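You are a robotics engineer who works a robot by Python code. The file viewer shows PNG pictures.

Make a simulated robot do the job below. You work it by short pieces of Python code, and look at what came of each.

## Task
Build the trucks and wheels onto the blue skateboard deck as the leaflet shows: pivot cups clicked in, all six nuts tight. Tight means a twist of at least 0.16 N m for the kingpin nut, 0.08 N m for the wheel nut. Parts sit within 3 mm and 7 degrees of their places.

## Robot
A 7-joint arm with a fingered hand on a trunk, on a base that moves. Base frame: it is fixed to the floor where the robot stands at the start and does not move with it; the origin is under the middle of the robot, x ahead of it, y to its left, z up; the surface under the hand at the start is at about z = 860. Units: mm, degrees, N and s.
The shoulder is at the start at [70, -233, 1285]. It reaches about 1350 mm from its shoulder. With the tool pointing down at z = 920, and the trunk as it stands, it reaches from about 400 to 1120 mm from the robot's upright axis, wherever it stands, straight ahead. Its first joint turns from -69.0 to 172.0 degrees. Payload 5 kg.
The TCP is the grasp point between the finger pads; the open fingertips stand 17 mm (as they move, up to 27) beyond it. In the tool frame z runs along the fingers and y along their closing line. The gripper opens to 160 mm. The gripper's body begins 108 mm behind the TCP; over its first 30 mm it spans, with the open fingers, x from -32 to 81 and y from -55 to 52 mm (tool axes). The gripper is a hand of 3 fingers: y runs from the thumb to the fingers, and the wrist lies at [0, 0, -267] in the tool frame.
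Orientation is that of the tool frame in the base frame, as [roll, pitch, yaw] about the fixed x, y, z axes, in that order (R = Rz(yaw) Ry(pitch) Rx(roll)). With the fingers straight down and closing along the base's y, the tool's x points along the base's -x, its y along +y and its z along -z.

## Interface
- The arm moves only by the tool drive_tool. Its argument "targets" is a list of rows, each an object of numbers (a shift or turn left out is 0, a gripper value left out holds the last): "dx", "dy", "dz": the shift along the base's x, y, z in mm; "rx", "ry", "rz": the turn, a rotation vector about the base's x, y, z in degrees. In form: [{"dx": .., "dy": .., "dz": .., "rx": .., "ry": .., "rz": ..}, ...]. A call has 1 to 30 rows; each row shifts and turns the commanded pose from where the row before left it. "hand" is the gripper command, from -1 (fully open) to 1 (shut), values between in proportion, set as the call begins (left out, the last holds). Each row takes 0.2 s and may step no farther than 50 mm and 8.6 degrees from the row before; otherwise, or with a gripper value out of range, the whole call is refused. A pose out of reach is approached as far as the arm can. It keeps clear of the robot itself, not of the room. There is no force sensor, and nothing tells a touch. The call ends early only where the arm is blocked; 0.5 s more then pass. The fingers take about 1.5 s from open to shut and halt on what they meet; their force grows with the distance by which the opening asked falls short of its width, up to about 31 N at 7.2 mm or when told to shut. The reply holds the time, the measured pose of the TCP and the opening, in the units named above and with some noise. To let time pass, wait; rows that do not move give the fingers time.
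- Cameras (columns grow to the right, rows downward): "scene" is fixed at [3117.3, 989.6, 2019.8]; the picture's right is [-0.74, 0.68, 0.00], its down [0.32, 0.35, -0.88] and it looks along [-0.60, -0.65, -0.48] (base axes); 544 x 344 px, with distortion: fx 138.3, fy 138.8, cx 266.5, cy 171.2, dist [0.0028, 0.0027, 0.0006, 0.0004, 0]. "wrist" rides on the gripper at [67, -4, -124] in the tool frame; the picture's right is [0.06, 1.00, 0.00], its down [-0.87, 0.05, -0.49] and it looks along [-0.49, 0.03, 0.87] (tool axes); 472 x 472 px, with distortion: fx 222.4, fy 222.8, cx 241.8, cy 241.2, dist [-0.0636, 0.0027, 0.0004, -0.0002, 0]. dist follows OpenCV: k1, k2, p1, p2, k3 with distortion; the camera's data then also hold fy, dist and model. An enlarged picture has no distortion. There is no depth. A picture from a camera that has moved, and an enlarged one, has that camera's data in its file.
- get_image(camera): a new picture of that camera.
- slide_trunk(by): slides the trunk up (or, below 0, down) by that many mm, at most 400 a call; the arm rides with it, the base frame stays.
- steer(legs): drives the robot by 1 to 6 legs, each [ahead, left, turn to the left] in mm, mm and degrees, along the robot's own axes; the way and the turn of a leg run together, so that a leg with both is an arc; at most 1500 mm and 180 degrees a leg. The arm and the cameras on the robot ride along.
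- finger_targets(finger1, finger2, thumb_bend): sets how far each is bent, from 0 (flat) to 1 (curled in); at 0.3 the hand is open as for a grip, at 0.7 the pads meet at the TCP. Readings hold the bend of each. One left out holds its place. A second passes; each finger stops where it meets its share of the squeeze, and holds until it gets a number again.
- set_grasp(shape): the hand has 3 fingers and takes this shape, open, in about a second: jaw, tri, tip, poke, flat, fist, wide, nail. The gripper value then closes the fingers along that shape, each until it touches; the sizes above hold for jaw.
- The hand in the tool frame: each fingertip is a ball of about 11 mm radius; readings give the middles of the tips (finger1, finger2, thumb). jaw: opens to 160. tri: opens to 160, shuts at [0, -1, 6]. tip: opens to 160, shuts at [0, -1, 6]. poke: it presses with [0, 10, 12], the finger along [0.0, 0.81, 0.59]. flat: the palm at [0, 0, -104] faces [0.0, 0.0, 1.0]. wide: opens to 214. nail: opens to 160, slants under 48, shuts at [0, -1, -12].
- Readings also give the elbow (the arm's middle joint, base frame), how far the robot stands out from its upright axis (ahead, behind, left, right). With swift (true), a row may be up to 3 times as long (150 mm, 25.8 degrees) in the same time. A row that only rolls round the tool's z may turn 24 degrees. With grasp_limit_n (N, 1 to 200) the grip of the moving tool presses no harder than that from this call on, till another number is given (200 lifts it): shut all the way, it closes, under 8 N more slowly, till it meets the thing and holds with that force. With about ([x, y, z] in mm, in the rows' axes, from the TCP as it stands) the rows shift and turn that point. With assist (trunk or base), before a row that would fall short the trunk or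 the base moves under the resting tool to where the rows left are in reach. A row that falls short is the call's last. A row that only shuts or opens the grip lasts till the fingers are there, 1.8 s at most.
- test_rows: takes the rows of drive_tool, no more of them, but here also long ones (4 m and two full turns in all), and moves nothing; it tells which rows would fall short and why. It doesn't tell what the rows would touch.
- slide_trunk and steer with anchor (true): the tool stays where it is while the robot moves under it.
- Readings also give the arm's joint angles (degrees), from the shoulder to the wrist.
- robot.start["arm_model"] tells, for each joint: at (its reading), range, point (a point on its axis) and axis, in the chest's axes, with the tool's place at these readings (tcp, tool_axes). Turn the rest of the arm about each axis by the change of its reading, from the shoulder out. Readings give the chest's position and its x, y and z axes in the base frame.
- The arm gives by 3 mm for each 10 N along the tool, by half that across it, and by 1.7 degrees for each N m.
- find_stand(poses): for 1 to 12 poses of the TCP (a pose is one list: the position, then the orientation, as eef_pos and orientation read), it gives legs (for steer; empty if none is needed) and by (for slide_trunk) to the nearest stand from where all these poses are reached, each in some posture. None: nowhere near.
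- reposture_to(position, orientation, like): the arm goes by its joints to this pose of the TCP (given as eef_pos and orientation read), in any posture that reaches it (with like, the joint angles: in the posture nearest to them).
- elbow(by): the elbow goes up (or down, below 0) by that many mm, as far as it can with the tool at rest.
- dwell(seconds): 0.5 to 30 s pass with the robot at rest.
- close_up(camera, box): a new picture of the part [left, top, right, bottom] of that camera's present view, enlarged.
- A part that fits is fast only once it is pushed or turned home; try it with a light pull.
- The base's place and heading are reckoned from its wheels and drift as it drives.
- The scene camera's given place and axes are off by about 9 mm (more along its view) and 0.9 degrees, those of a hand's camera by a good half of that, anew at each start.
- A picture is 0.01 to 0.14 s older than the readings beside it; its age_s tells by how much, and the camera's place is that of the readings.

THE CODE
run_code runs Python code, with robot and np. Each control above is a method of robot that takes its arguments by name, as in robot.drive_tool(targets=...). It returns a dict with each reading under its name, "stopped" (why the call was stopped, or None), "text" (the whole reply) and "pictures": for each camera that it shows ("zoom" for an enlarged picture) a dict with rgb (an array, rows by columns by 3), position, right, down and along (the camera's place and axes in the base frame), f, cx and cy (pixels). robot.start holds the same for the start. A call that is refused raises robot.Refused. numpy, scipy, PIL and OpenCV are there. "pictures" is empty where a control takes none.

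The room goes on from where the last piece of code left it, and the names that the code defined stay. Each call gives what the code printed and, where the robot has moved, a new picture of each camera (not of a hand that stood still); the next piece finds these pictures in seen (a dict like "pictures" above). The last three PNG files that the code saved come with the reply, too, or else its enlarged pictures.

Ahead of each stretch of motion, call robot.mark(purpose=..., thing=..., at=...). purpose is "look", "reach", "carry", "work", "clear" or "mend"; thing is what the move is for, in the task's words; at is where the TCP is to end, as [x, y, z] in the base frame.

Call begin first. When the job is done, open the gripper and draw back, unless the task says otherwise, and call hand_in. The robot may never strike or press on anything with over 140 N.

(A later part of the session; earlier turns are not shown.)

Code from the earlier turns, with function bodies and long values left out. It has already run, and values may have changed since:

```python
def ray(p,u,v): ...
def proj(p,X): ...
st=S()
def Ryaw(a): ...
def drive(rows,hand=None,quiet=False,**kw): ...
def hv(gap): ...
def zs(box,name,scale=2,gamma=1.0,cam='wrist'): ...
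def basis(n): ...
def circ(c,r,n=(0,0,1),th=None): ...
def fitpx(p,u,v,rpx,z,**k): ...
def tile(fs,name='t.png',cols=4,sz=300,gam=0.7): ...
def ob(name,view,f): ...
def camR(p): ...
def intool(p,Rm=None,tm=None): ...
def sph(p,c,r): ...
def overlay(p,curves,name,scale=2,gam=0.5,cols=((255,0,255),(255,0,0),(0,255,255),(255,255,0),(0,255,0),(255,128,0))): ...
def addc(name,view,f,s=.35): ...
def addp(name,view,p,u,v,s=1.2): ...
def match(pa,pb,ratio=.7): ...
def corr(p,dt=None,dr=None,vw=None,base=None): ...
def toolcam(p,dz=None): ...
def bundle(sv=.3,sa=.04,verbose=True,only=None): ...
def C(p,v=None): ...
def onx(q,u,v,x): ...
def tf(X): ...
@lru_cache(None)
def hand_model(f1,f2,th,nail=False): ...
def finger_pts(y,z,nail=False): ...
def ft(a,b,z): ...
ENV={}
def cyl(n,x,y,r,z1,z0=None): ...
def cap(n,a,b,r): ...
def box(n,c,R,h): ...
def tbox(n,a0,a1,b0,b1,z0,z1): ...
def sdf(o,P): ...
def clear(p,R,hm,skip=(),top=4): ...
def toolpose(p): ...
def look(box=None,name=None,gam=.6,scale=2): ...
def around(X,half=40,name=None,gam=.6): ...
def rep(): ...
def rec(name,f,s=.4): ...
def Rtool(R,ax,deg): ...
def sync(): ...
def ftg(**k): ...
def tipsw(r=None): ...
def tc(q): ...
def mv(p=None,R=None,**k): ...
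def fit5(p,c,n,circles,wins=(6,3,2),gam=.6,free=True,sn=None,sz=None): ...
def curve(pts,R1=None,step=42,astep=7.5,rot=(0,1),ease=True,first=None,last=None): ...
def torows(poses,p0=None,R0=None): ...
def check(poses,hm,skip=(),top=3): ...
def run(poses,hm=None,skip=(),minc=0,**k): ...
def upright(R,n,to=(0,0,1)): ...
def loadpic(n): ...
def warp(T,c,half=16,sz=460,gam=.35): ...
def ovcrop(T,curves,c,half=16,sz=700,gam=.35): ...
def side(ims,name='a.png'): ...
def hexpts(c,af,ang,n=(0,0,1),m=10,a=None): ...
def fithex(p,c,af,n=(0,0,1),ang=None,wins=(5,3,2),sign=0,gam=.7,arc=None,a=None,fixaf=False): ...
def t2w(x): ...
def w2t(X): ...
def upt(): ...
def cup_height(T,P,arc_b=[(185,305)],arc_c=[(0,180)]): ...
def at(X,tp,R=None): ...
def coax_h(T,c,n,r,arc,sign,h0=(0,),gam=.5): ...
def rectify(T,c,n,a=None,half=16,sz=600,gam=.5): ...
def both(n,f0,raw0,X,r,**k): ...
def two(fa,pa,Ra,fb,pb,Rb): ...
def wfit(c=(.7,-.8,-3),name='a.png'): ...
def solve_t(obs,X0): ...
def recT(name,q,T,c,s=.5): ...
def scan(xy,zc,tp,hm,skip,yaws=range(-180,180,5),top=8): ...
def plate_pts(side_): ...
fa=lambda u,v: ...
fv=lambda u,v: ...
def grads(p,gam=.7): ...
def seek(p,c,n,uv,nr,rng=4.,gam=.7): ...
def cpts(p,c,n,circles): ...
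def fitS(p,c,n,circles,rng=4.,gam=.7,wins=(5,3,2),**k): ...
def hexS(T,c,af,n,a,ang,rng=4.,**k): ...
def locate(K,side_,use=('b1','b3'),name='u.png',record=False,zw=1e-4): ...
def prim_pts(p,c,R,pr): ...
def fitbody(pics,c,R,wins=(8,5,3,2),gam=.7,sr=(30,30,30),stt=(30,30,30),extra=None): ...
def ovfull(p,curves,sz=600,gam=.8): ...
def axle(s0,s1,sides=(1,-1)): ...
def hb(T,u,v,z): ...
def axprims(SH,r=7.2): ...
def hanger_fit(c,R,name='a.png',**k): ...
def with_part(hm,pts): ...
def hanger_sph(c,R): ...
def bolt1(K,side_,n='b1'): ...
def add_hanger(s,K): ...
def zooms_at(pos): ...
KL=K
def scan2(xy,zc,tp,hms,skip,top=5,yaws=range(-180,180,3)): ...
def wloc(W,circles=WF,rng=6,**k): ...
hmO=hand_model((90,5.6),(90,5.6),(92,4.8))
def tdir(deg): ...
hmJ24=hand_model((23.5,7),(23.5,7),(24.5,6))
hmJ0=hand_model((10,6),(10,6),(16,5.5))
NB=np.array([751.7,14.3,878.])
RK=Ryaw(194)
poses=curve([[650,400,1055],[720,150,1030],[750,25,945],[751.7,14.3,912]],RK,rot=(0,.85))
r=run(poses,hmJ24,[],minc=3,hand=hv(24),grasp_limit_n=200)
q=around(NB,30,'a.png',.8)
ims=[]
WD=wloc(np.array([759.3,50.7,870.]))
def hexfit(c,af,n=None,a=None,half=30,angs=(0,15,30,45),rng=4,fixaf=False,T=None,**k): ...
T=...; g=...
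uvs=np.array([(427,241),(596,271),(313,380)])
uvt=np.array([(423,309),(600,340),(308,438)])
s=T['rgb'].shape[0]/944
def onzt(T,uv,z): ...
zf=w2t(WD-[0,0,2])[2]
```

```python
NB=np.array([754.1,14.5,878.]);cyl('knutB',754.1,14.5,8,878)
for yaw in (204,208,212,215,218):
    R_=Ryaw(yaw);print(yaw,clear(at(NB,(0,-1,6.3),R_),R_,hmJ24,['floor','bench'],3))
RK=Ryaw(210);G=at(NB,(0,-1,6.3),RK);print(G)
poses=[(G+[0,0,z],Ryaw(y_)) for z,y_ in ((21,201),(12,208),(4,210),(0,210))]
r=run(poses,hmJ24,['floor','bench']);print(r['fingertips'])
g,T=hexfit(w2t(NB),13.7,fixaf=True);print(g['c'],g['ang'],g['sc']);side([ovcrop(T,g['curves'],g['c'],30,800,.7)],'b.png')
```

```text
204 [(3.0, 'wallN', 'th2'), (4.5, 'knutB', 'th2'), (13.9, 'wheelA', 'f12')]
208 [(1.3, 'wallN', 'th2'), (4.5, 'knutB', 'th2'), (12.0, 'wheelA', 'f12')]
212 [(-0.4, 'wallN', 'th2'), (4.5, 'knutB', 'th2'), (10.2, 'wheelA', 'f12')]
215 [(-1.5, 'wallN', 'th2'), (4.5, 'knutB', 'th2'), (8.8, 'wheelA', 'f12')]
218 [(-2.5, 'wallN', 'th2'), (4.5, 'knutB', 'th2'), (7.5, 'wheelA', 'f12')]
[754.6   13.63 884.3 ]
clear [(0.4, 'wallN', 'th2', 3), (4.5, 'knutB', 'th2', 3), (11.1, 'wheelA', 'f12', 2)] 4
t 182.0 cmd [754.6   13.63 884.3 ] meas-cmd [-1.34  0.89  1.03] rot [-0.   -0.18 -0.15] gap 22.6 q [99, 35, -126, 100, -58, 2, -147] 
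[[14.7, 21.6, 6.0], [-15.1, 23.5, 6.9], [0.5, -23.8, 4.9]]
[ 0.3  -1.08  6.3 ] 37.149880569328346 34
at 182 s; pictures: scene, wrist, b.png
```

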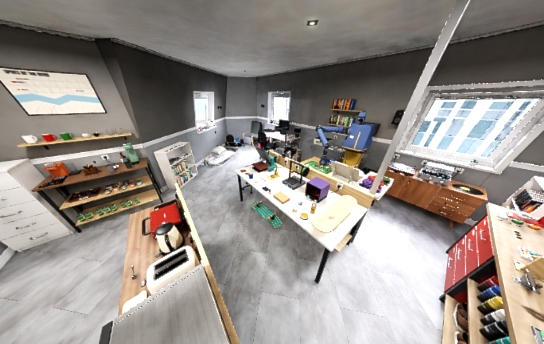

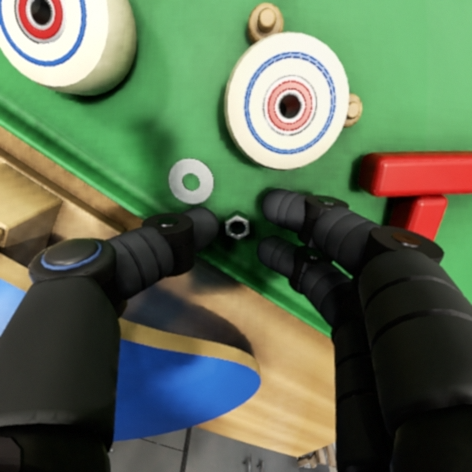

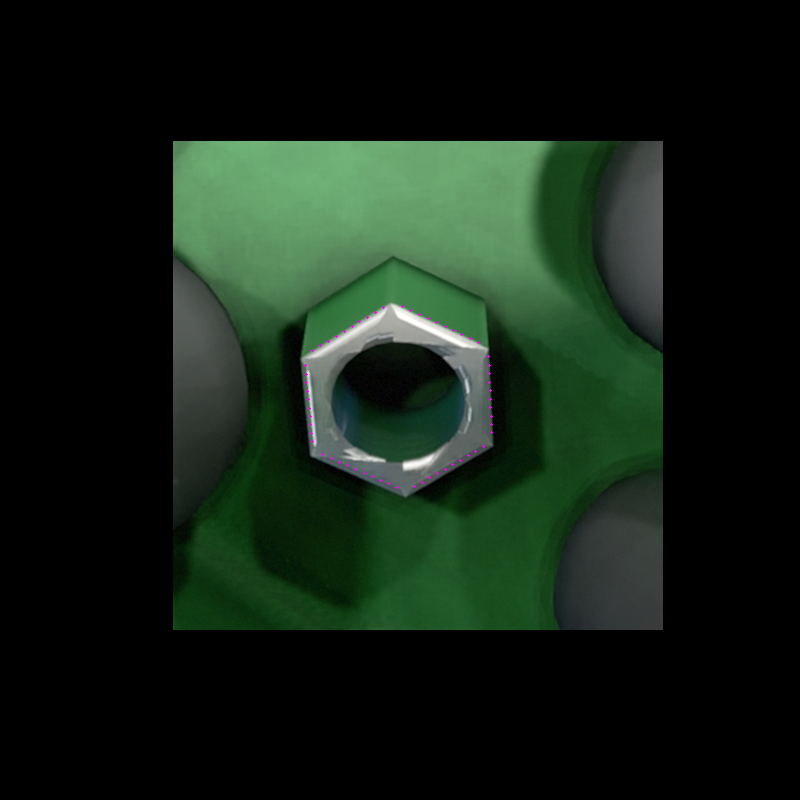

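```python
r=drive([dict(dz=-.7)],hand=1,grasp_limit_n=5,quiet=True);print(r['clock'],r['fingertips'],r['finger_gap'])
r=robot.dwell(seconds=.6);print(r['clock'],r['fingertips'],r['finger_gap'],r['bend'])
g,T=hexfit((0.3,2,6),13.7,fixaf=True);print(g['c'],g['ang'],g['sc']);ims=[ovcrop(T,g['curves'],g['c'],18,500,.7)]
robot.mark(purpose='carry',thing='kingpin nut',at=[628.2,464.5,1012])
r=drive([dict(dz=z) for z in (5,8,8,8)],quiet=True);print(r['clock'],r['fingertips'],r['finger_gap'],r['bend'])
g,T=hexfit(g['c'],13.7,fixaf=True);print(g['c'],g['ang'],g['sc']);ims+=[ovcrop(T,g['curves'],g['c'],18,500,.7)];side(ims,'b.png')
```

```text
182.7 [[15.4, 14.1, 7.4], [-15.2, 14.7, 6.9], [0.2, -19.0, 6.3]] 6.5
183.4 [[15.3, 6.7, 6.5], [-15.2, 7.0, 5.4], [0.2, -14.5, 6.9]] 0.0 [0.71, 0.71, 0.7]
[1.49 1.86 6.  ] 29.890350615098086 19
184.6 [[14.3, 4.2, 4.9], [-15.8, 5.9, 4.9], [-0.9, -9.6, 4.1]] 0.0 [0.72, 0.72, 0.7]
[-2.13 -1.17  6.  ] 47.58524477632956 11
at 185 s; pictures: scene, wrist, b.png
```

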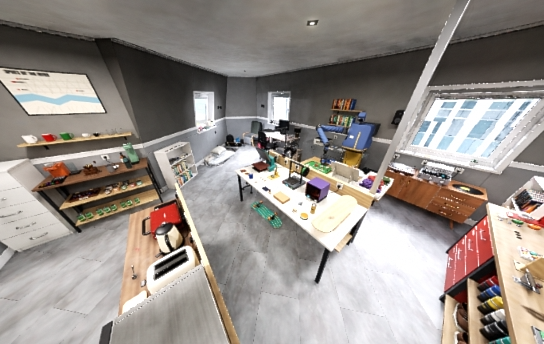

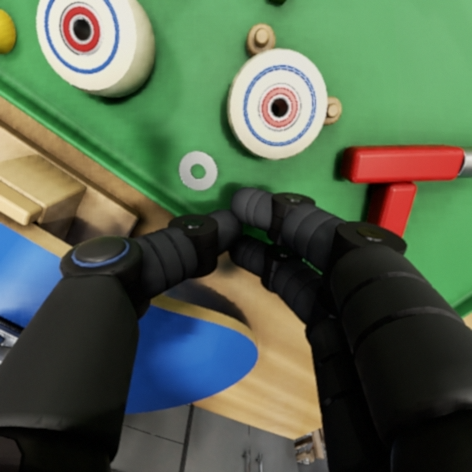

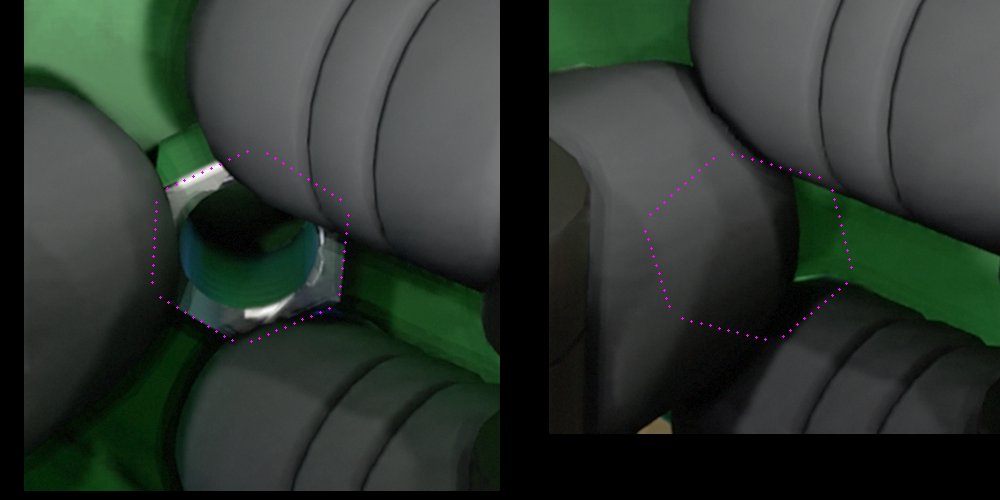

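```python
robot.mark(purpose='mend',thing='kingpin nut',at=[754,14.5,867])
print(clear(st.p,st.R,hmO,['floor'],3),clear(st.p,st.R,hand_model((55,15),(55,15),(55,14)),['floor'],3))
r=robot.set_grasp(shape='nail');st.last=r;print(r['fingertips'])
g,T=hexfit(w2t(NB),13.7,fixaf=True,half=45,rng=8);print(t2w(g['c']),g['ang'],g['sc']);side([ovcrop(T,g['curves'],g['c'],30,800,.7)],'b.png')
```

```text
[(2.3, 'deck', 'th2'), (8.7, 'toolstem', 'f12'), (16.0, 'toolbar', 'f12')] [(4.6, 'wallN', 'th2'), (14.4, 'toolbar', 'f12'), (17.7, 'deck', 'th1')]
[[14.4, 87.5, 7.6], [-14.1, 86.8, 7.6], [-0.3, -87.4, 6.5]]
[757.64  10.17 878.  ] 26.67263745338596 29
at 186 s; pictures: scene, wrist, b.png
```

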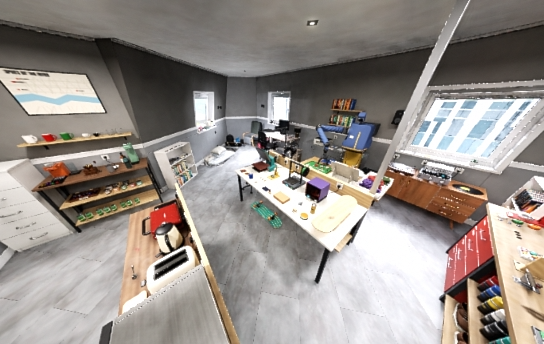

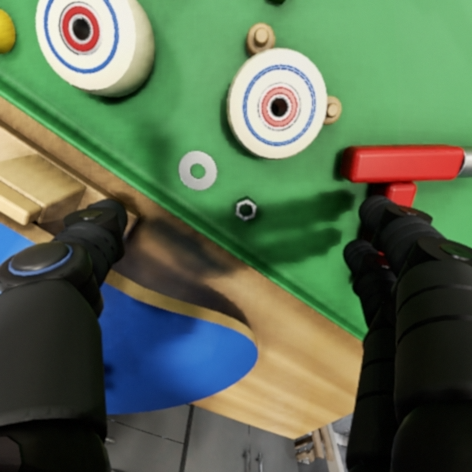

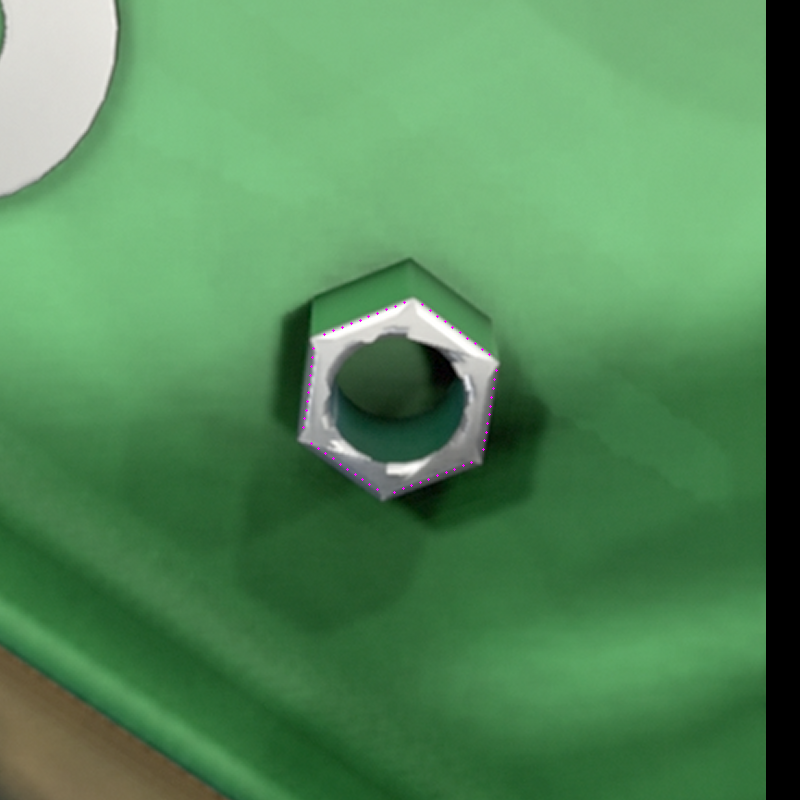

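```python
NB=np.array([757.6,10.2,878.]);cyl('knutB',757.6,10.2,8,878)
hmN24=hand_model((23,-12.2),(23,-12.2),(24.5,-13),True);hmN0=hand_model((10,-12.2),(10,-12.2),(16,-13.3),True)
print(scan2(NB[:2],866,(0,0,0),[hmN24,hmN0],['knutB'],14))
for yaw in (186,190,194,198,202):
    R_=Ryaw(yaw);print(yaw,clear(at([*NB[:2],866],(0,0,0),R_),R_,hmN24,['floor','bench'],3))
# a closer look at the finger tips and nails
q=look();T=tc(q)
for i,t in enumerate(r['fingertips']):
    uv=proj(T,np.array(t));zs([uv[0]-35,uv[1]-35,uv[0]+35,uv[1]+35],'tip%d.png'%i,1.5,.4)
```

```text
[(9.0, -174, 'wallN', 'f22'), (8.8, -171, 'wallN', 'th1'), (8.4, -177, 'wallN', 'f22'), (7.8, -180, 'wallN', 'f22'), (6.9, 177, 'wallN', 'f21'), (6.3, -168, 'wallN', 'th1'), (5.0, 174, 'wallN', 'f21'), (4.5, -6, 'wheelA', 'f21'), (4.3, -3, 'wallN', 'f11'), (3.9, -165, 'wallN', 'th1'), (2.8, 171, 'wallN', 'f21'), (2.5, -9, 'wheelA', 'f21'), (2.0, 0, 'wallN', 'f11'), (1.6, -162, 'wallN', 'th1')]
186 [(5.5, 'knutB', 'th2'), (11.3, 'wallN', 'th1'), (22.2, 'wheelA', 'f12')]
190 [(5.5, 'knutB', 'th2'), (7.9, 'wallN', 'th1'), (20.3, 'wheelA', 'f12')]
194 [(4.7, 'wallN', 'th1'), (5.5, 'knutB', 'th2'), (18.4, 'wheelA', 'f12')]
198 [(1.6, 'wallN', 'th1'), (5.5, 'knutB', 'th2'), (16.5, 'toolbar', 'f11')]
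202 [(-1.3, 'wallN', 'th1'), (5.5, 'knutB', 'th2'), (13.7, 'toolbar', 'f11')]
at 186 s; pictures: tip0.png, tip1.png, tip2.png
```

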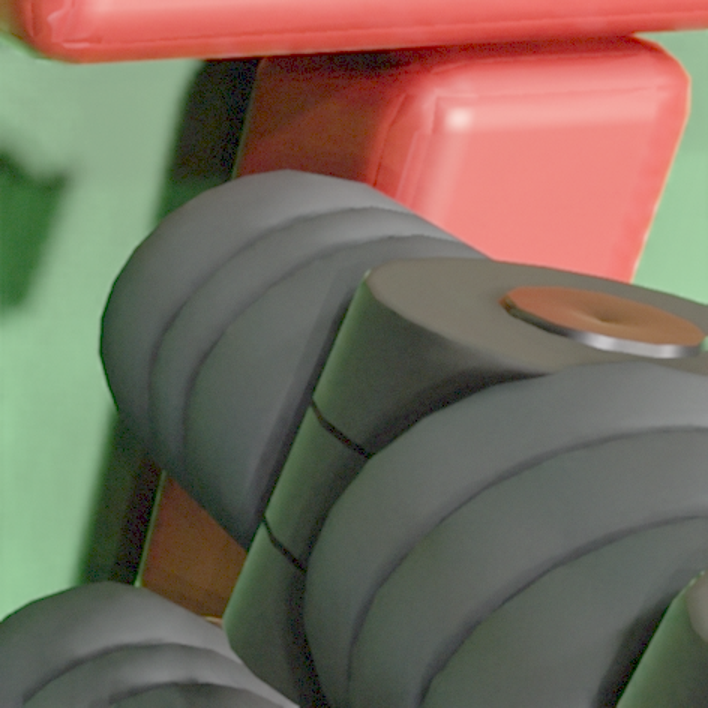

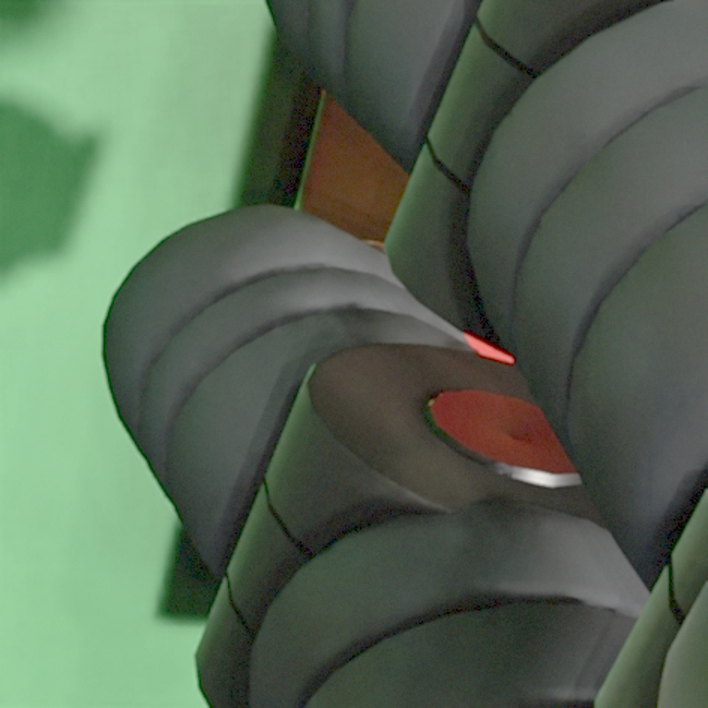

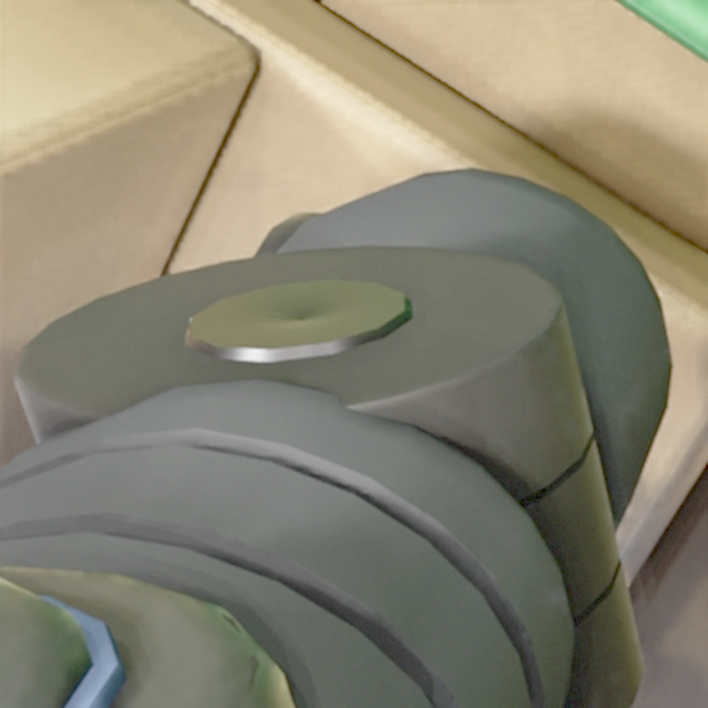

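```python
RK=Ryaw(195);G=at([*NB[:2],866],(0,1,0),RK);print(G)
robot.mark(purpose='reach',thing='kingpin nut',at=G.tolist())
p0=st.p.copy()
poses=[(p0+(G-p0)*[u,u,0]+[0,0,dz],Ryaw(210-15*u)) for u,dz in ((.12,0),(.27,0),(.42,0),(.57,-1),(.72,-2),(.87,-4),(1,-8),(1,-13),(1,-19),(1,-26))]
r=run(poses,hand=hv(24));print(r['fingertips'])
if r['finger_gap']>27: r=robot.dwell(seconds=.5);print(r['fingertips'],r['finger_gap'])
if r['finger_gap']<27:
    r=run([(G+[0,0,z],RK) for z in (12,5,0)],hmN24,['floor','bench']);print(r['fingertips'])
    g,T=hexfit(w2t(NB),13.7,fixaf=True);print(g['c'],g['ang'],g['sc']);ims=[ovcrop(T,g['curves'],g['c'],18,500,.7)]
    if np.linalg.norm(g['c'][:2]-[0,1])<3:
        r=drive([dict(dz=0)],hand=1,grasp_limit_n=5,quiet=True);print(r['clock'],r['fingertips'],r['finger_gap'],r['bend'])
        g,T=hexfit((0.3,1,-12),13.7,fixaf=True);print(g['c'],g['ang'],g['sc']);ims+=[ovcrop(T,g['curves'],g['c'],18,500,.7)]
    side(ims,'b.png')
```

```text
[757.34  11.17 866.  ]
t 188.0 cmd [757.34  11.17 886.6 ] meas-cmd [-2.81  1.11 -0.57] rot [ 0.13  0.07 -0.09] gap 27.8 q [98, 36, -125, 100, -60, 1, -133] 
[[14.8, 22.5, -11.5], [-15.1, 23.1, -12.5], [0.4, -26.8, -13.0]]
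[[15.6, 22.3, -12.0], [-15.2, 21.1, -12.6], [0.2, -24.4, -13.5]] 24.2
clear [(3.6, 'wallN', 'th1', 2), (6.5, 'knutB', 'th2', 2), (17.4, 'wheelA', 'f12', 0)] 3
t 189.5 cmd [757.34  11.17 866.  ] meas-cmd [-1.59  0.1  -0.73] rot [ 0.13  0.01 -0.1 ] gap 24.2 q [97, 36, -125, 99, -59, 1, -133] 
[[14.7, 23.5, -11.9], [-14.6, 22.6, -12.4], [-0.5, -23.5, -12.8]]
[  0.29   1.99 -12.  ] 41.11062065922756 57
191.0 [[14.5, 9.2, -12.7], [-14.8, 11.0, -11.9], [0.1, -13.8, -13.0]] 1.3 [0.75, 0.74, 0.61]
[ -0.31   4.05 -12.  ] 32.616552607048774 30
at 191 s; pictures: scene, wrist, b.png
```

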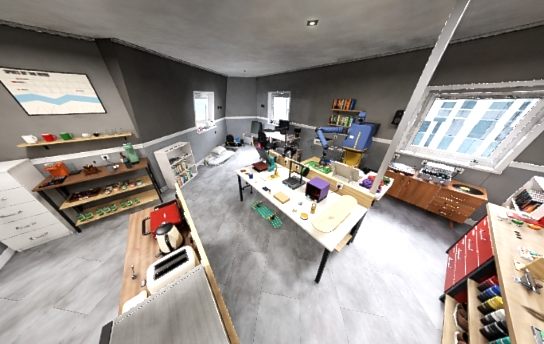

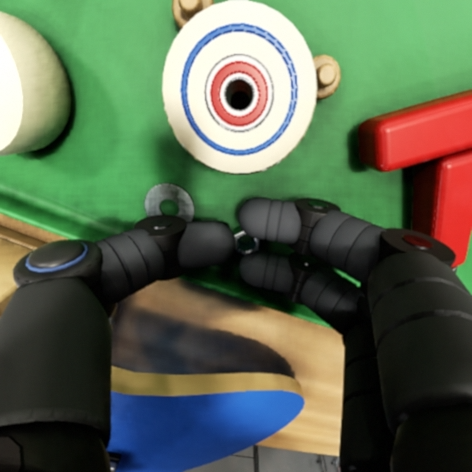

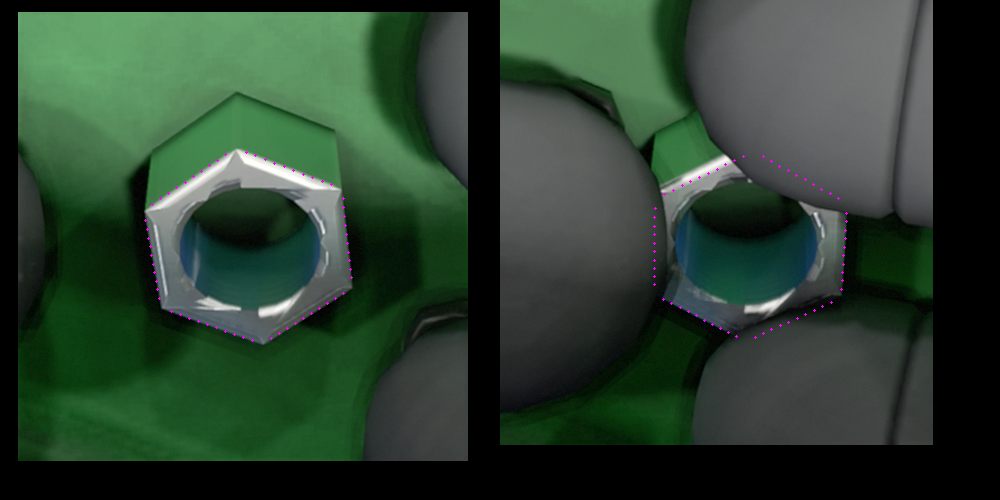

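```python
robot.mark(purpose='carry',thing='kingpin nut',at=[628.2,464.5,998])
r=drive([dict(dz=z) for z in (8,8,8)],quiet=True);print(r['clock'],r['fingertips'],r['finger_gap'],r['bend'])
g,T=hexfit(g['c'],13.7,fixaf=True,half=40);print(g['c'],g['ang'],g['sc']);side([ovcrop(T,g['curves'],g['c'],18,900,.6)],'b.png')
```

```text
192.0 [[14.5, 9.2, -12.7], [-14.8, 11.0, -11.9], [0.2, -12.6, -13.9]] 1.0 [0.75, 0.74, 0.85]
[ -0.58   4.16 -12.  ] 32.02700083414564 28
at 192 s; pictures: scene, wrist, b.png
```

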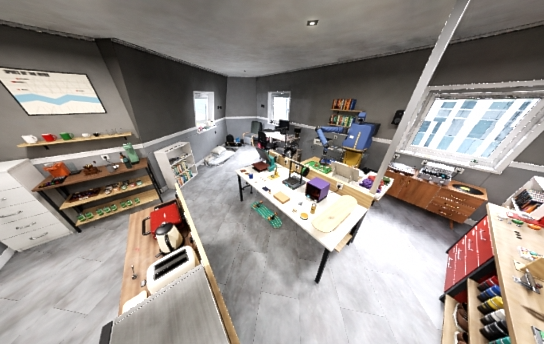

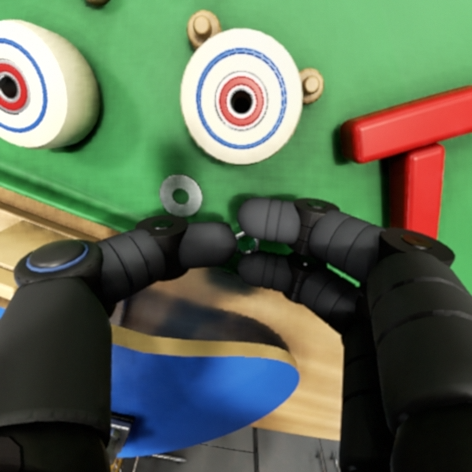

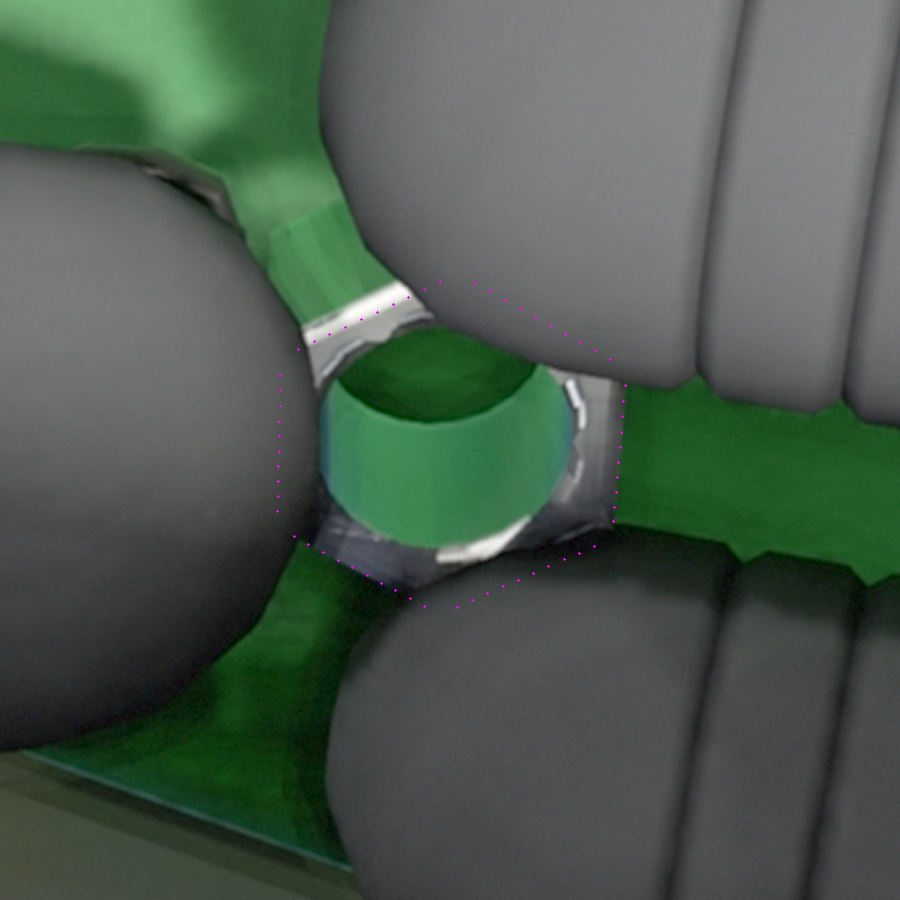

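```python
q=around(t2w((-.5,4,-9)),20);T=tc(q);Tn=T
side([warp(T,np.array((-.5,4,-9.)),12,900,.6)],'b.png')
```

```text
at 192 s; pictures: b.png
```

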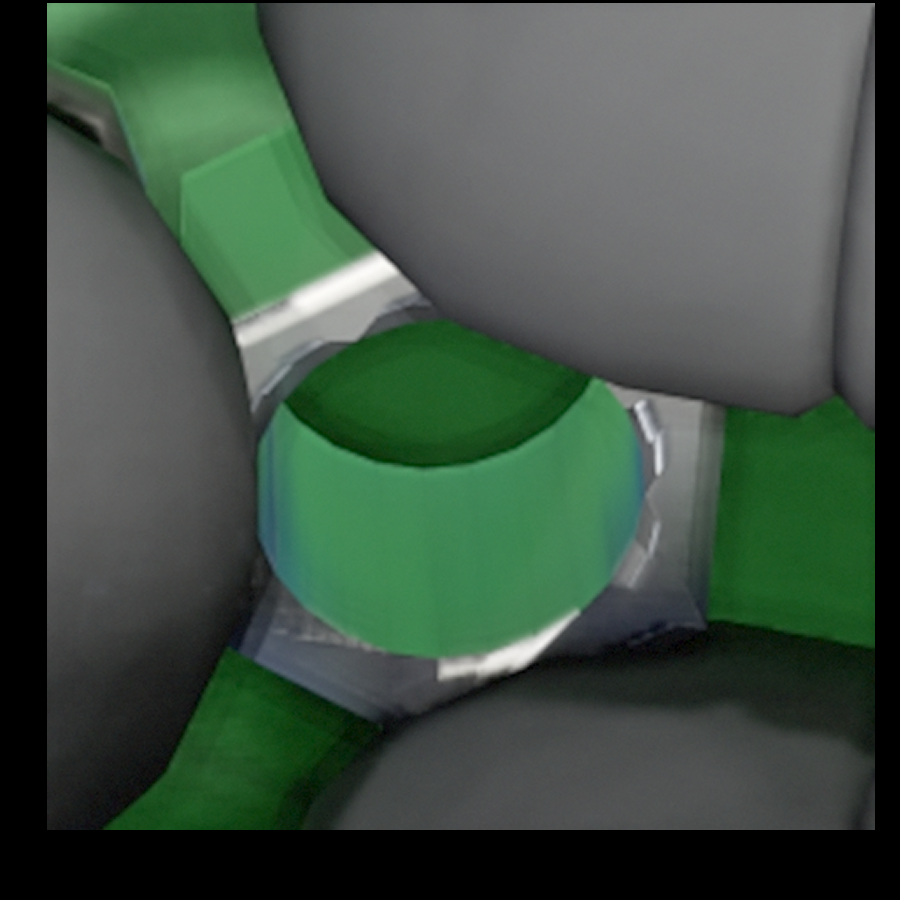

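```python
def KN(r=5.0,h=10): return [(r,0,[(345,165),(205,265)],0),(r,-h,[(45,135)],0)]
for r_,h_ in ((4.9,10),(5.0,10),(5.1,10),(5.0,9.5),(5.0,9)):
    f=fit5(Tn,(-.4,4,-12),(0,0,-1),KN(r_,h_),wins=(12,6,3,2));print(r_,h_,f['c'],np.round(f['n'],3),round(f['res'],2),'bottom',f['c']-h_*f['n'])
f=fit5(Tn,(-.4,4,-12),(0,0,-1),KN(),wins=(12,6,3,2));side([ovcrop(Tn,f['curves'],f['c'],12,800,.6)],'b.png')
for yaw in range(90,275,10):
    R_=Ryaw(yaw);print(yaw,[clear(at(KL+[0,0,dz],(-.4,4,-2),R_),R_,hmN0,['kingL','stackL'],1)[0] for dz in (0,-2,-4)])
```

```text
4.9 10 [  1.98   3.66 -15.68] [ 0.    0.03 -1.  ] 0.35 bottom [ 1.95  3.36 -5.68]
5.0 10 [  0.99   3.76 -13.93] [-0.01  0.03 -1.  ] 0.31 bottom [ 1.05  3.46 -3.93]
5.1 10 [ -0.01   3.87 -12.17] [-0.01  0.03 -1.  ] 0.33 bottom [ 0.15  3.56 -2.18]
5.0 9.5 [  1.39   3.72 -14.62] [-0.03  0.03 -1.  ] 0.41 bottom [ 1.66  3.4  -5.13]
5.0 9 [  2.47   3.69 -16.5 ] [-0.05  0.04 -1.  ] 0.44 bottom [ 2.94  3.31 -7.52]
90 [(2.5, 'hbodyL', 'f22'), (1.4, 'hbodyL', 'f22'), (0.3, 'hbodyL', 'f22')]
100 [(3.7, 'hbodyL', 'f22'), (2.6, 'hbodyL', 'f22'), (1.7, 'hbodyL', 'f22')]
110 [(5.2, 'hbodyL', 'f22'), (4.2, 'hbodyL', 'f22'), (3.0, 'hmidL', 'th1')]
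120 [(2.3, 'hbodyL', 'th2'), (0.6, 'hbodyL', 'th2'), (-1.0, 'hbodyL', 'th2')]
130 [(0.2, 'hbodyL', 'th2'), (-1.7, 'hbodyL', 'th2'), (-3.5, 'hbodyL', 'th2')]
140 [(-1.1, 'hbodyL', 'th2'), (-3.0, 'hbodyL', 'th2'), (-4.9, 'hbodyL', 'th2')]
150 [(-2.0, 'hbodyL', 'th2'), (-3.9, 'hbodyL', 'th2'), (-5.8, 'hbodyL', 'th2')]
160 [(-2.5, 'hbodyL', 'th2'), (-4.4, 'hbodyL', 'th2'), (-6.4, 'hbodyL', 'th2')]
170 [(-2.7, 'hbodyL', 'th2'), (-4.6, 'hbodyL', 'th2'), (-6.6, 'hbodyL', 'th2')]
180 [(-2.8, 'hbodyL', 'th2'), (-4.6, 'hbodyL', 'th2'), (-6.6, 'hbodyL', 'th2')]
190 [(-2.5, 'hbodyL', 'th2'), (-4.5, 'hbodyL', 'th2'), (-6.4, 'hbodyL', 'th2')]
200 [(-2.1, 'hbodyL', 'th2'), (-4.0, 'hbodyL', 'th2'), (-5.9, 'hbodyL', 'th2')]
210 [(-1.3, 'hbodyL', 'th2'), (-3.2, 'hbodyL', 'th2'), (-5.1, 'hbodyL', 'th2')]
220 [(0.0, 'hbodyL', 'th2'), (-1.9, 'hbodyL', 'th2'), (-3.7, 'hbodyL', 'th2')]
230 [(2.0, 'hbodyL', 'th2'), (0.2, 'hbodyL', 'th2'), (-1.5, 'hbodyL', 'th2')]
240 [(4.6, 'hbodyL', 'f12'), (3.6, 'hbodyL', 'f12'), (2.3, 'hbodyL', 'th2')]
250 [(3.1, 'hbodyL', 'f12'), (2.0, 'hbodyL', 'f12'), (1.0, 'hbodyL', 'f12')]
260 [(1.9, 'hbodyL', 'f12'), (0.7, 'hbodyL', 'f12'), (-0.3, 'hbodyL', 'f12')]
270 [(1.1, 'hbodyL', 'f12'), (-0.2, 'hbodyL', 'f12'), (-1.3, 'hbodyL', 'f12')]
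at 192 s; pictures: b.png
```

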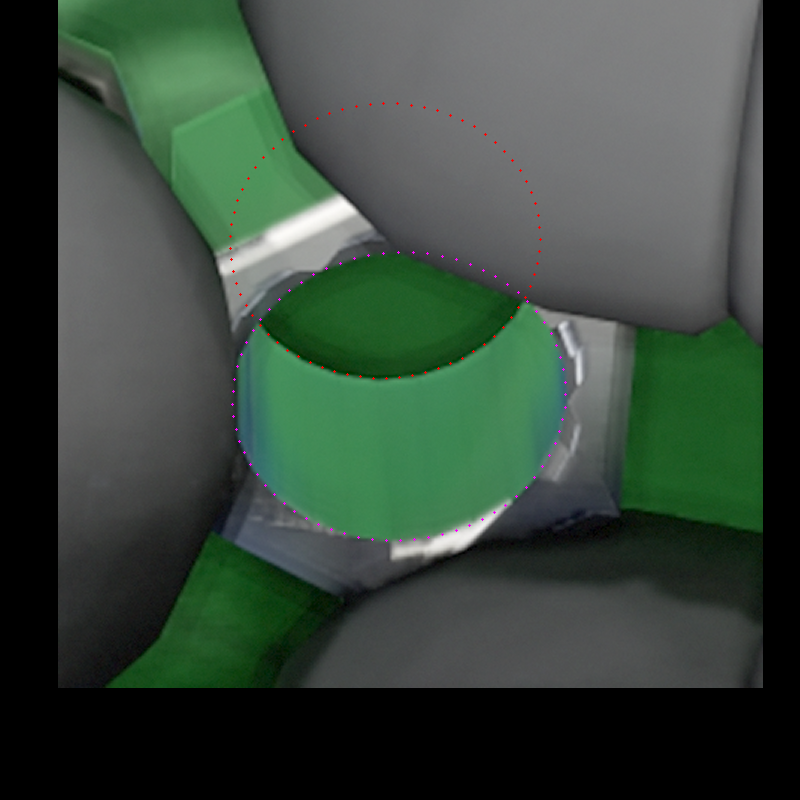

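```python
def KN(r=5.1,h=10): return [(r,0,[(345,165),(205,265)],0),(r,-h,[(45,135)],0)]
f=fit5(Tn,(0,3.9,-12.2),(0,0,-1),KN(),wins=(6,3,2));nut_b=f['c']-10*f['n'];nut_n=f['n']
KL=np.array([628.2,464.6,997.1])
RN=upright(Ryaw(260),nut_n)
hmNn=with_part(hmN0,[(0,3.7,-7,8)])
Pt=at(KL+[0,0,14],nut_b,RN);print(Pt)
poses=curve([[752,35,950],[720,150,1020],[648,410,1045],Pt+[2,-8,14],Pt],RN,rot=(.1,.9))
r=run(poses,hmNn,['floor','bench','knutB'],minc=3);print(r['fingertips'],r['bend'])
del ENV['knutB']
q=around(t2w((0,4,-5)),40);T=tc(q)
f=fit5(T,(0,3.9,-12.2),nut_n,KN(),wins=(10,5,3,2));print(f['c'],f['n'],f['res'])
side([ovcrop(T,f['curves'],f['c'],22,900,.7)],'b.png')
```

```text
[ 624.74  465.03 1008.81]
clear [(10.9, 'kingL', 'part', 15), (12.3, 'hbodyL', 'f12', 15), (13.0, 'wheelA', 'f12', 0)] 16
t 195.6 cmd [ 624.74  465.03 1008.81] meas-cmd [-1.75  0.6  -0.14] rot [ 0.2   0.01 -0.43] gap 0.2 q [106, -3, -114, 101, -64, 9, -156] 
[[15.0, 8.0, -12.3], [-15.0, 10.0, -12.1], [0.5, -13.1, -13.2]] [0.75, 0.74, 0.61]
[  0.2    3.8  -12.06] [ 0.04 -0.11 -0.99] 0.2050564150374097
at 196 s; pictures: scene, wrist, b.png
```

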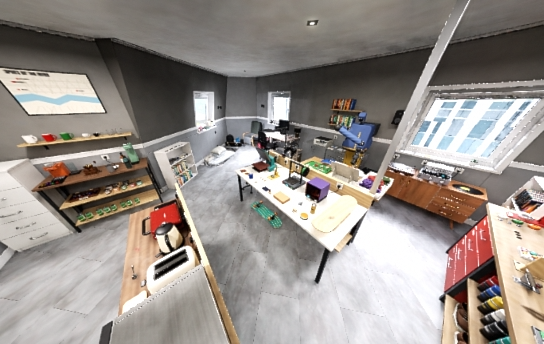

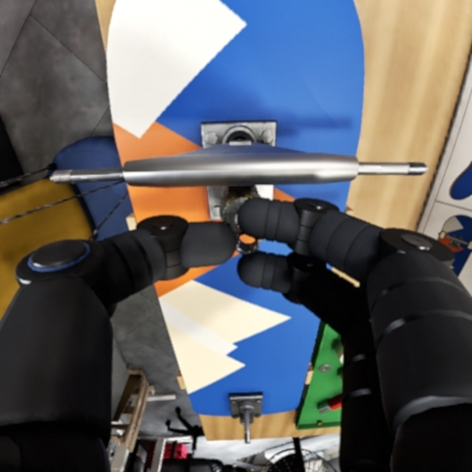

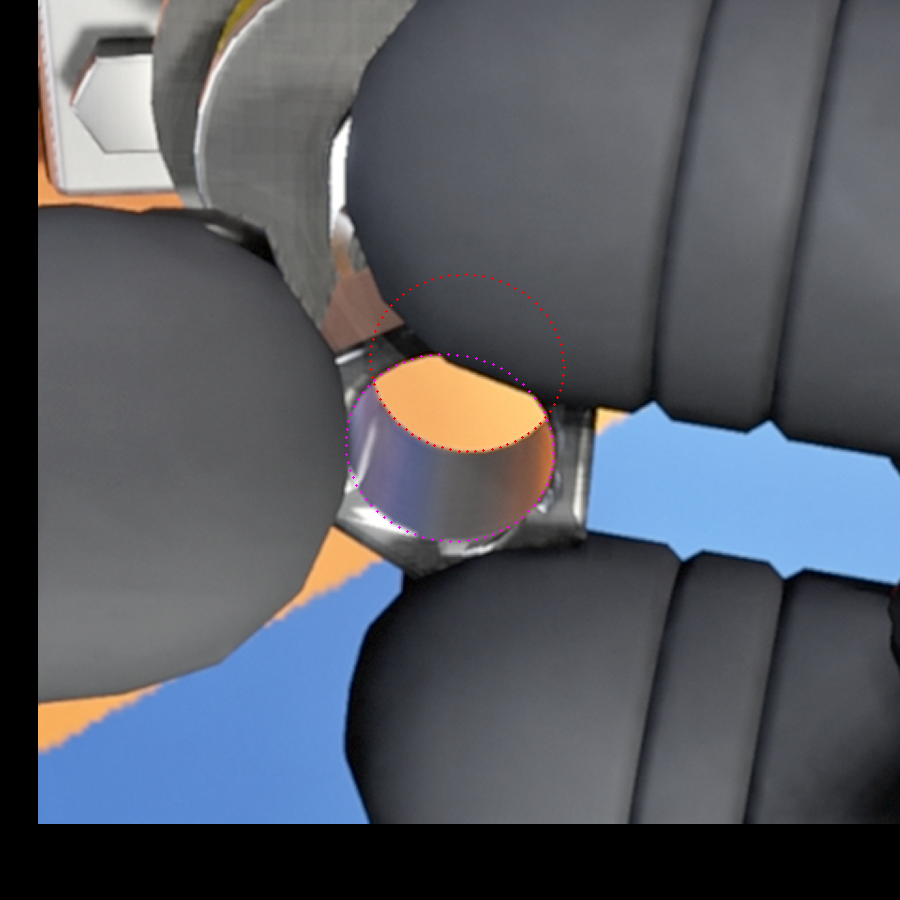

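```python
Kn=locate(KL,'L',use=('b1','b2','b3','b4'))
q=around(t2w((0,4,-5)),45);T=tc(q)
g=fit5(T,w2t(Kn-[0,0,12]),upt(),[(13.45,0,[(165,245)],0)],wins=(6,3,2),free=False,sz=.01);print('washer',t2w(g['c']),g['res'])
f=fit5(T,f['c'],f['n'],KN(),wins=(5,3,2));print(f['c'],f['n'],f['res'])
side([ovcrop(T,f['curves']+g['curves']+[proj(T,circ(w2t(Kn),3.75,upt())),proj(T,circ(w2t(Kn-[0,0,1]),4.75,upt()))],f['c'],24,900,.7)],'b.png')
```

```text
b1 33 28.8 REJECT; b2 40 24.2 ; b3 11 26.8 REJECT; b4 44 25.4 ; kingpin top [626.94 464.52 997.59] [0.12, 0.12]
washer [627.51 464.59 985.59] 0.35939973061364344
[  0.23   3.82 -12.15] [ 0.05 -0.11 -0.99] 0.18703965254010319
at 196 s; pictures: u.png, b.png
```

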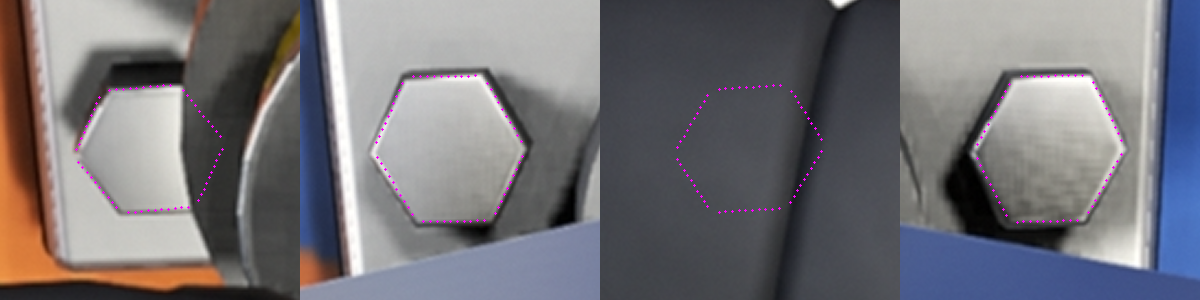

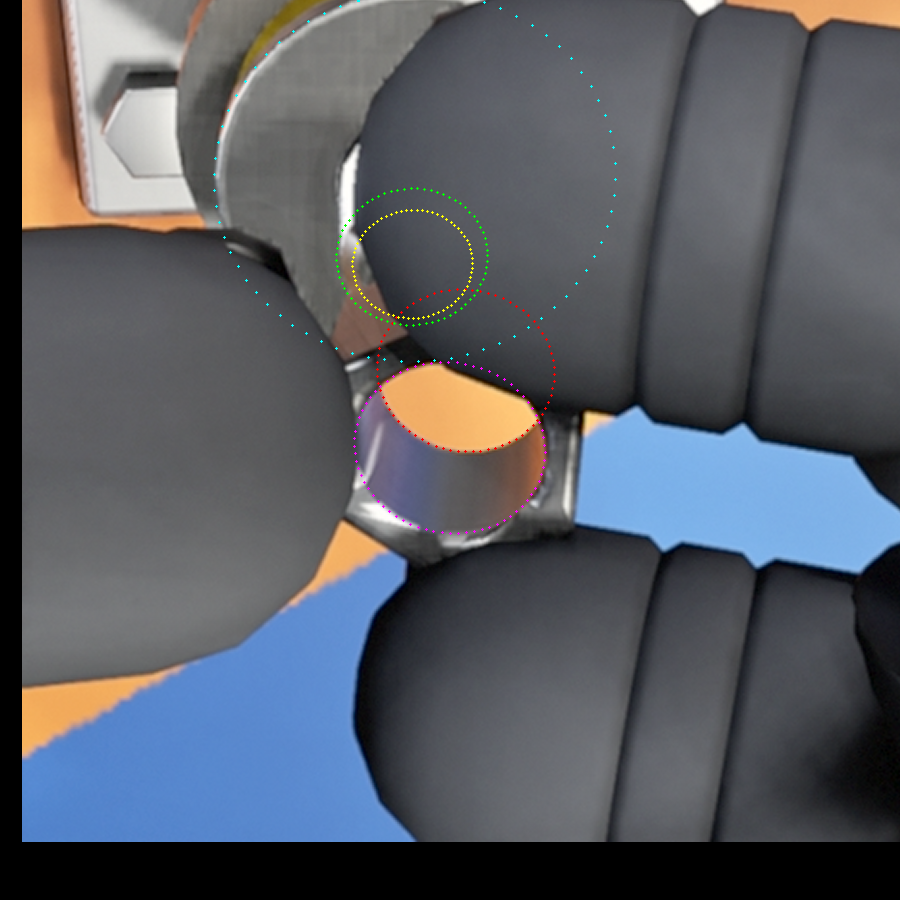

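```python
nut_b=f['c']-10*f['n'];nut_n=f['n']
for yaw in range(80,275,10):
    R_=upright(Ryaw(yaw),nut_n);print(yaw,[clear(at(KL+[0,0,dz],nut_b,R_),R_,hmN0,['kingL','stackL'],1)[0] for dz in (0,-2,-4)])
RN=upright(Ryaw(257),nut_n);Pt=at(Kn+[0,0,1.5],nut_b,RN)
r=run(curve([Pt+[0,0,5],Pt],RN,rot=(0,.6),step=7,first=7,last=4),hmN0);print(r['fingertips'])
Kn=locate(KL,'L',use=('b2','b4'),name=None)
q=around(t2w((0,4,-5)),45);T=tc(q)
f=fit5(T,f['c'],f['n'],KN(),wins=(8,5,3,2));print(f['c'],f['n'],f['res'],'bottom-pin',t2w(f['c']-10*f['n'])-Kn,'axis',st.R.apply(f['n']))
side([ovcrop(T,f['curves']+[proj(T,circ(w2t(Kn-[0,0,12]),13.45,upt())),proj(T,circ(w2t(Kn),3.75,upt())),proj(T,circ(w2t(Kn-[0,0,1]),4.75,upt()))],f['c'],20,900,.7)],'b.png')
```

```text
80 [(-0.1, 'hbodyL', 'f22'), (-1.5, 'hbodyL', 'f21'), (-3.0, 'hbodyL', 'f21')]
90 [(0.7, 'hbodyL', 'f22'), (-0.4, 'hbodyL', 'f22'), (-1.4, 'hbodyL', 'f22')]
100 [(2.0, 'hbodyL', 'f22'), (0.9, 'hbodyL', 'f22'), (-0.0, 'hbodyL', 'f22')]
110 [(3.6, 'hbodyL', 'f22'), (2.6, 'hbodyL', 'f22'), (1.7, 'hbodyL', 'f22')]
120 [(5.2, 'hbodyL', 'th2'), (3.5, 'hbodyL', 'th2'), (1.9, 'hbodyL', 'th2')]
130 [(3.2, 'hbodyL', 'th2'), (1.4, 'hbodyL', 'th2'), (-0.3, 'hbodyL', 'th2')]
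140 [(1.8, 'hbodyL', 'th2'), (0.0, 'hbodyL', 'th2'), (-1.8, 'hbodyL', 'th2')]
150 [(0.9, 'hbodyL', 'th2'), (-1.0, 'hbodyL', 'th2'), (-2.8, 'hbodyL', 'th2')]
160 [(0.4, 'hbodyL', 'th2'), (-1.5, 'hbodyL', 'th2'), (-3.4, 'hbodyL', 'th2')]
170 [(0.1, 'hbodyL', 'th2'), (-1.8, 'hbodyL', 'th2'), (-3.6, 'hbodyL', 'th2')]
180 [(0.1, 'hbodyL', 'th2'), (-1.7, 'hbodyL', 'th2'), (-3.6, 'hbodyL', 'th2')]
190 [(0.4, 'hbodyL', 'th2'), (-1.4, 'hbodyL', 'th2'), (-3.3, 'hbodyL', 'th2')]
200 [(1.0, 'hbodyL', 'th2'), (-0.8, 'hbodyL', 'th2'), (-2.6, 'hbodyL', 'th2')]
210 [(2.0, 'hbodyL', 'th2'), (0.3, 'hbodyL', 'th2'), (-1.5, 'hbodyL', 'th2')]
220 [(3.5, 'hbodyL', 'th2'), (1.8, 'hbodyL', 'th2'), (0.1, 'hbodyL', 'th2')]
230 [(5.6, 'hbodyL', 'th2'), (4.0, 'hbodyL', 'th2'), (2.4, 'hbodyL', 'th2')]
240 [(4.6, 'hbodyL', 'f12'), (3.6, 'hbodyL', 'f12'), (2.6, 'hbodyL', 'f12')]
250 [(3.1, 'hbodyL', 'f12'), (2.0, 'hbodyL', 'f12'), (1.0, 'hbodyL', 'f12')]
260 [(1.9, 'hbodyL', 'f12'), (0.7, 'hbodyL', 'f12'), (-0.4, 'hbodyL', 'f12')]
270 [(1.1, 'hbodyL', 'f12'), (-0.2, 'hbodyL', 'f12'), (-1.3, 'hbodyL', 'f12')]
clear [(3.6, 'hbodyL', 'f12', 1), (4.2, 'kingL', 'f22', 1), (5.6, 'hmidL', 'f12', 1)] 2
t 196.5 cmd [622.   465.98 997.44] meas-cmd [-3.58 -0.06  1.16] rot [ 0.29 -0.2  -0.38] gap 0.2 q [102, 1, -112, 100, -61, 13, -158] 
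[[15.0, 8.0, -12.3], [-15.0, 10.0, -12.1], [-0.8, -11.6, -12.9]]
b2 30 23.3 ; b4 44 25.6 ; kingpin top [626.81 464.87 998.25] [0.05, 0.05]
[ -0.04   3.95 -11.68] [ 0.04 -0.1  -0.99] 0.2549319607129217 bottom-pin [ 0.09 -0.56  0.34] axis [ 0.01 -0.01  1.  ]
at 196 s; pictures: scene, wrist, b.png
```

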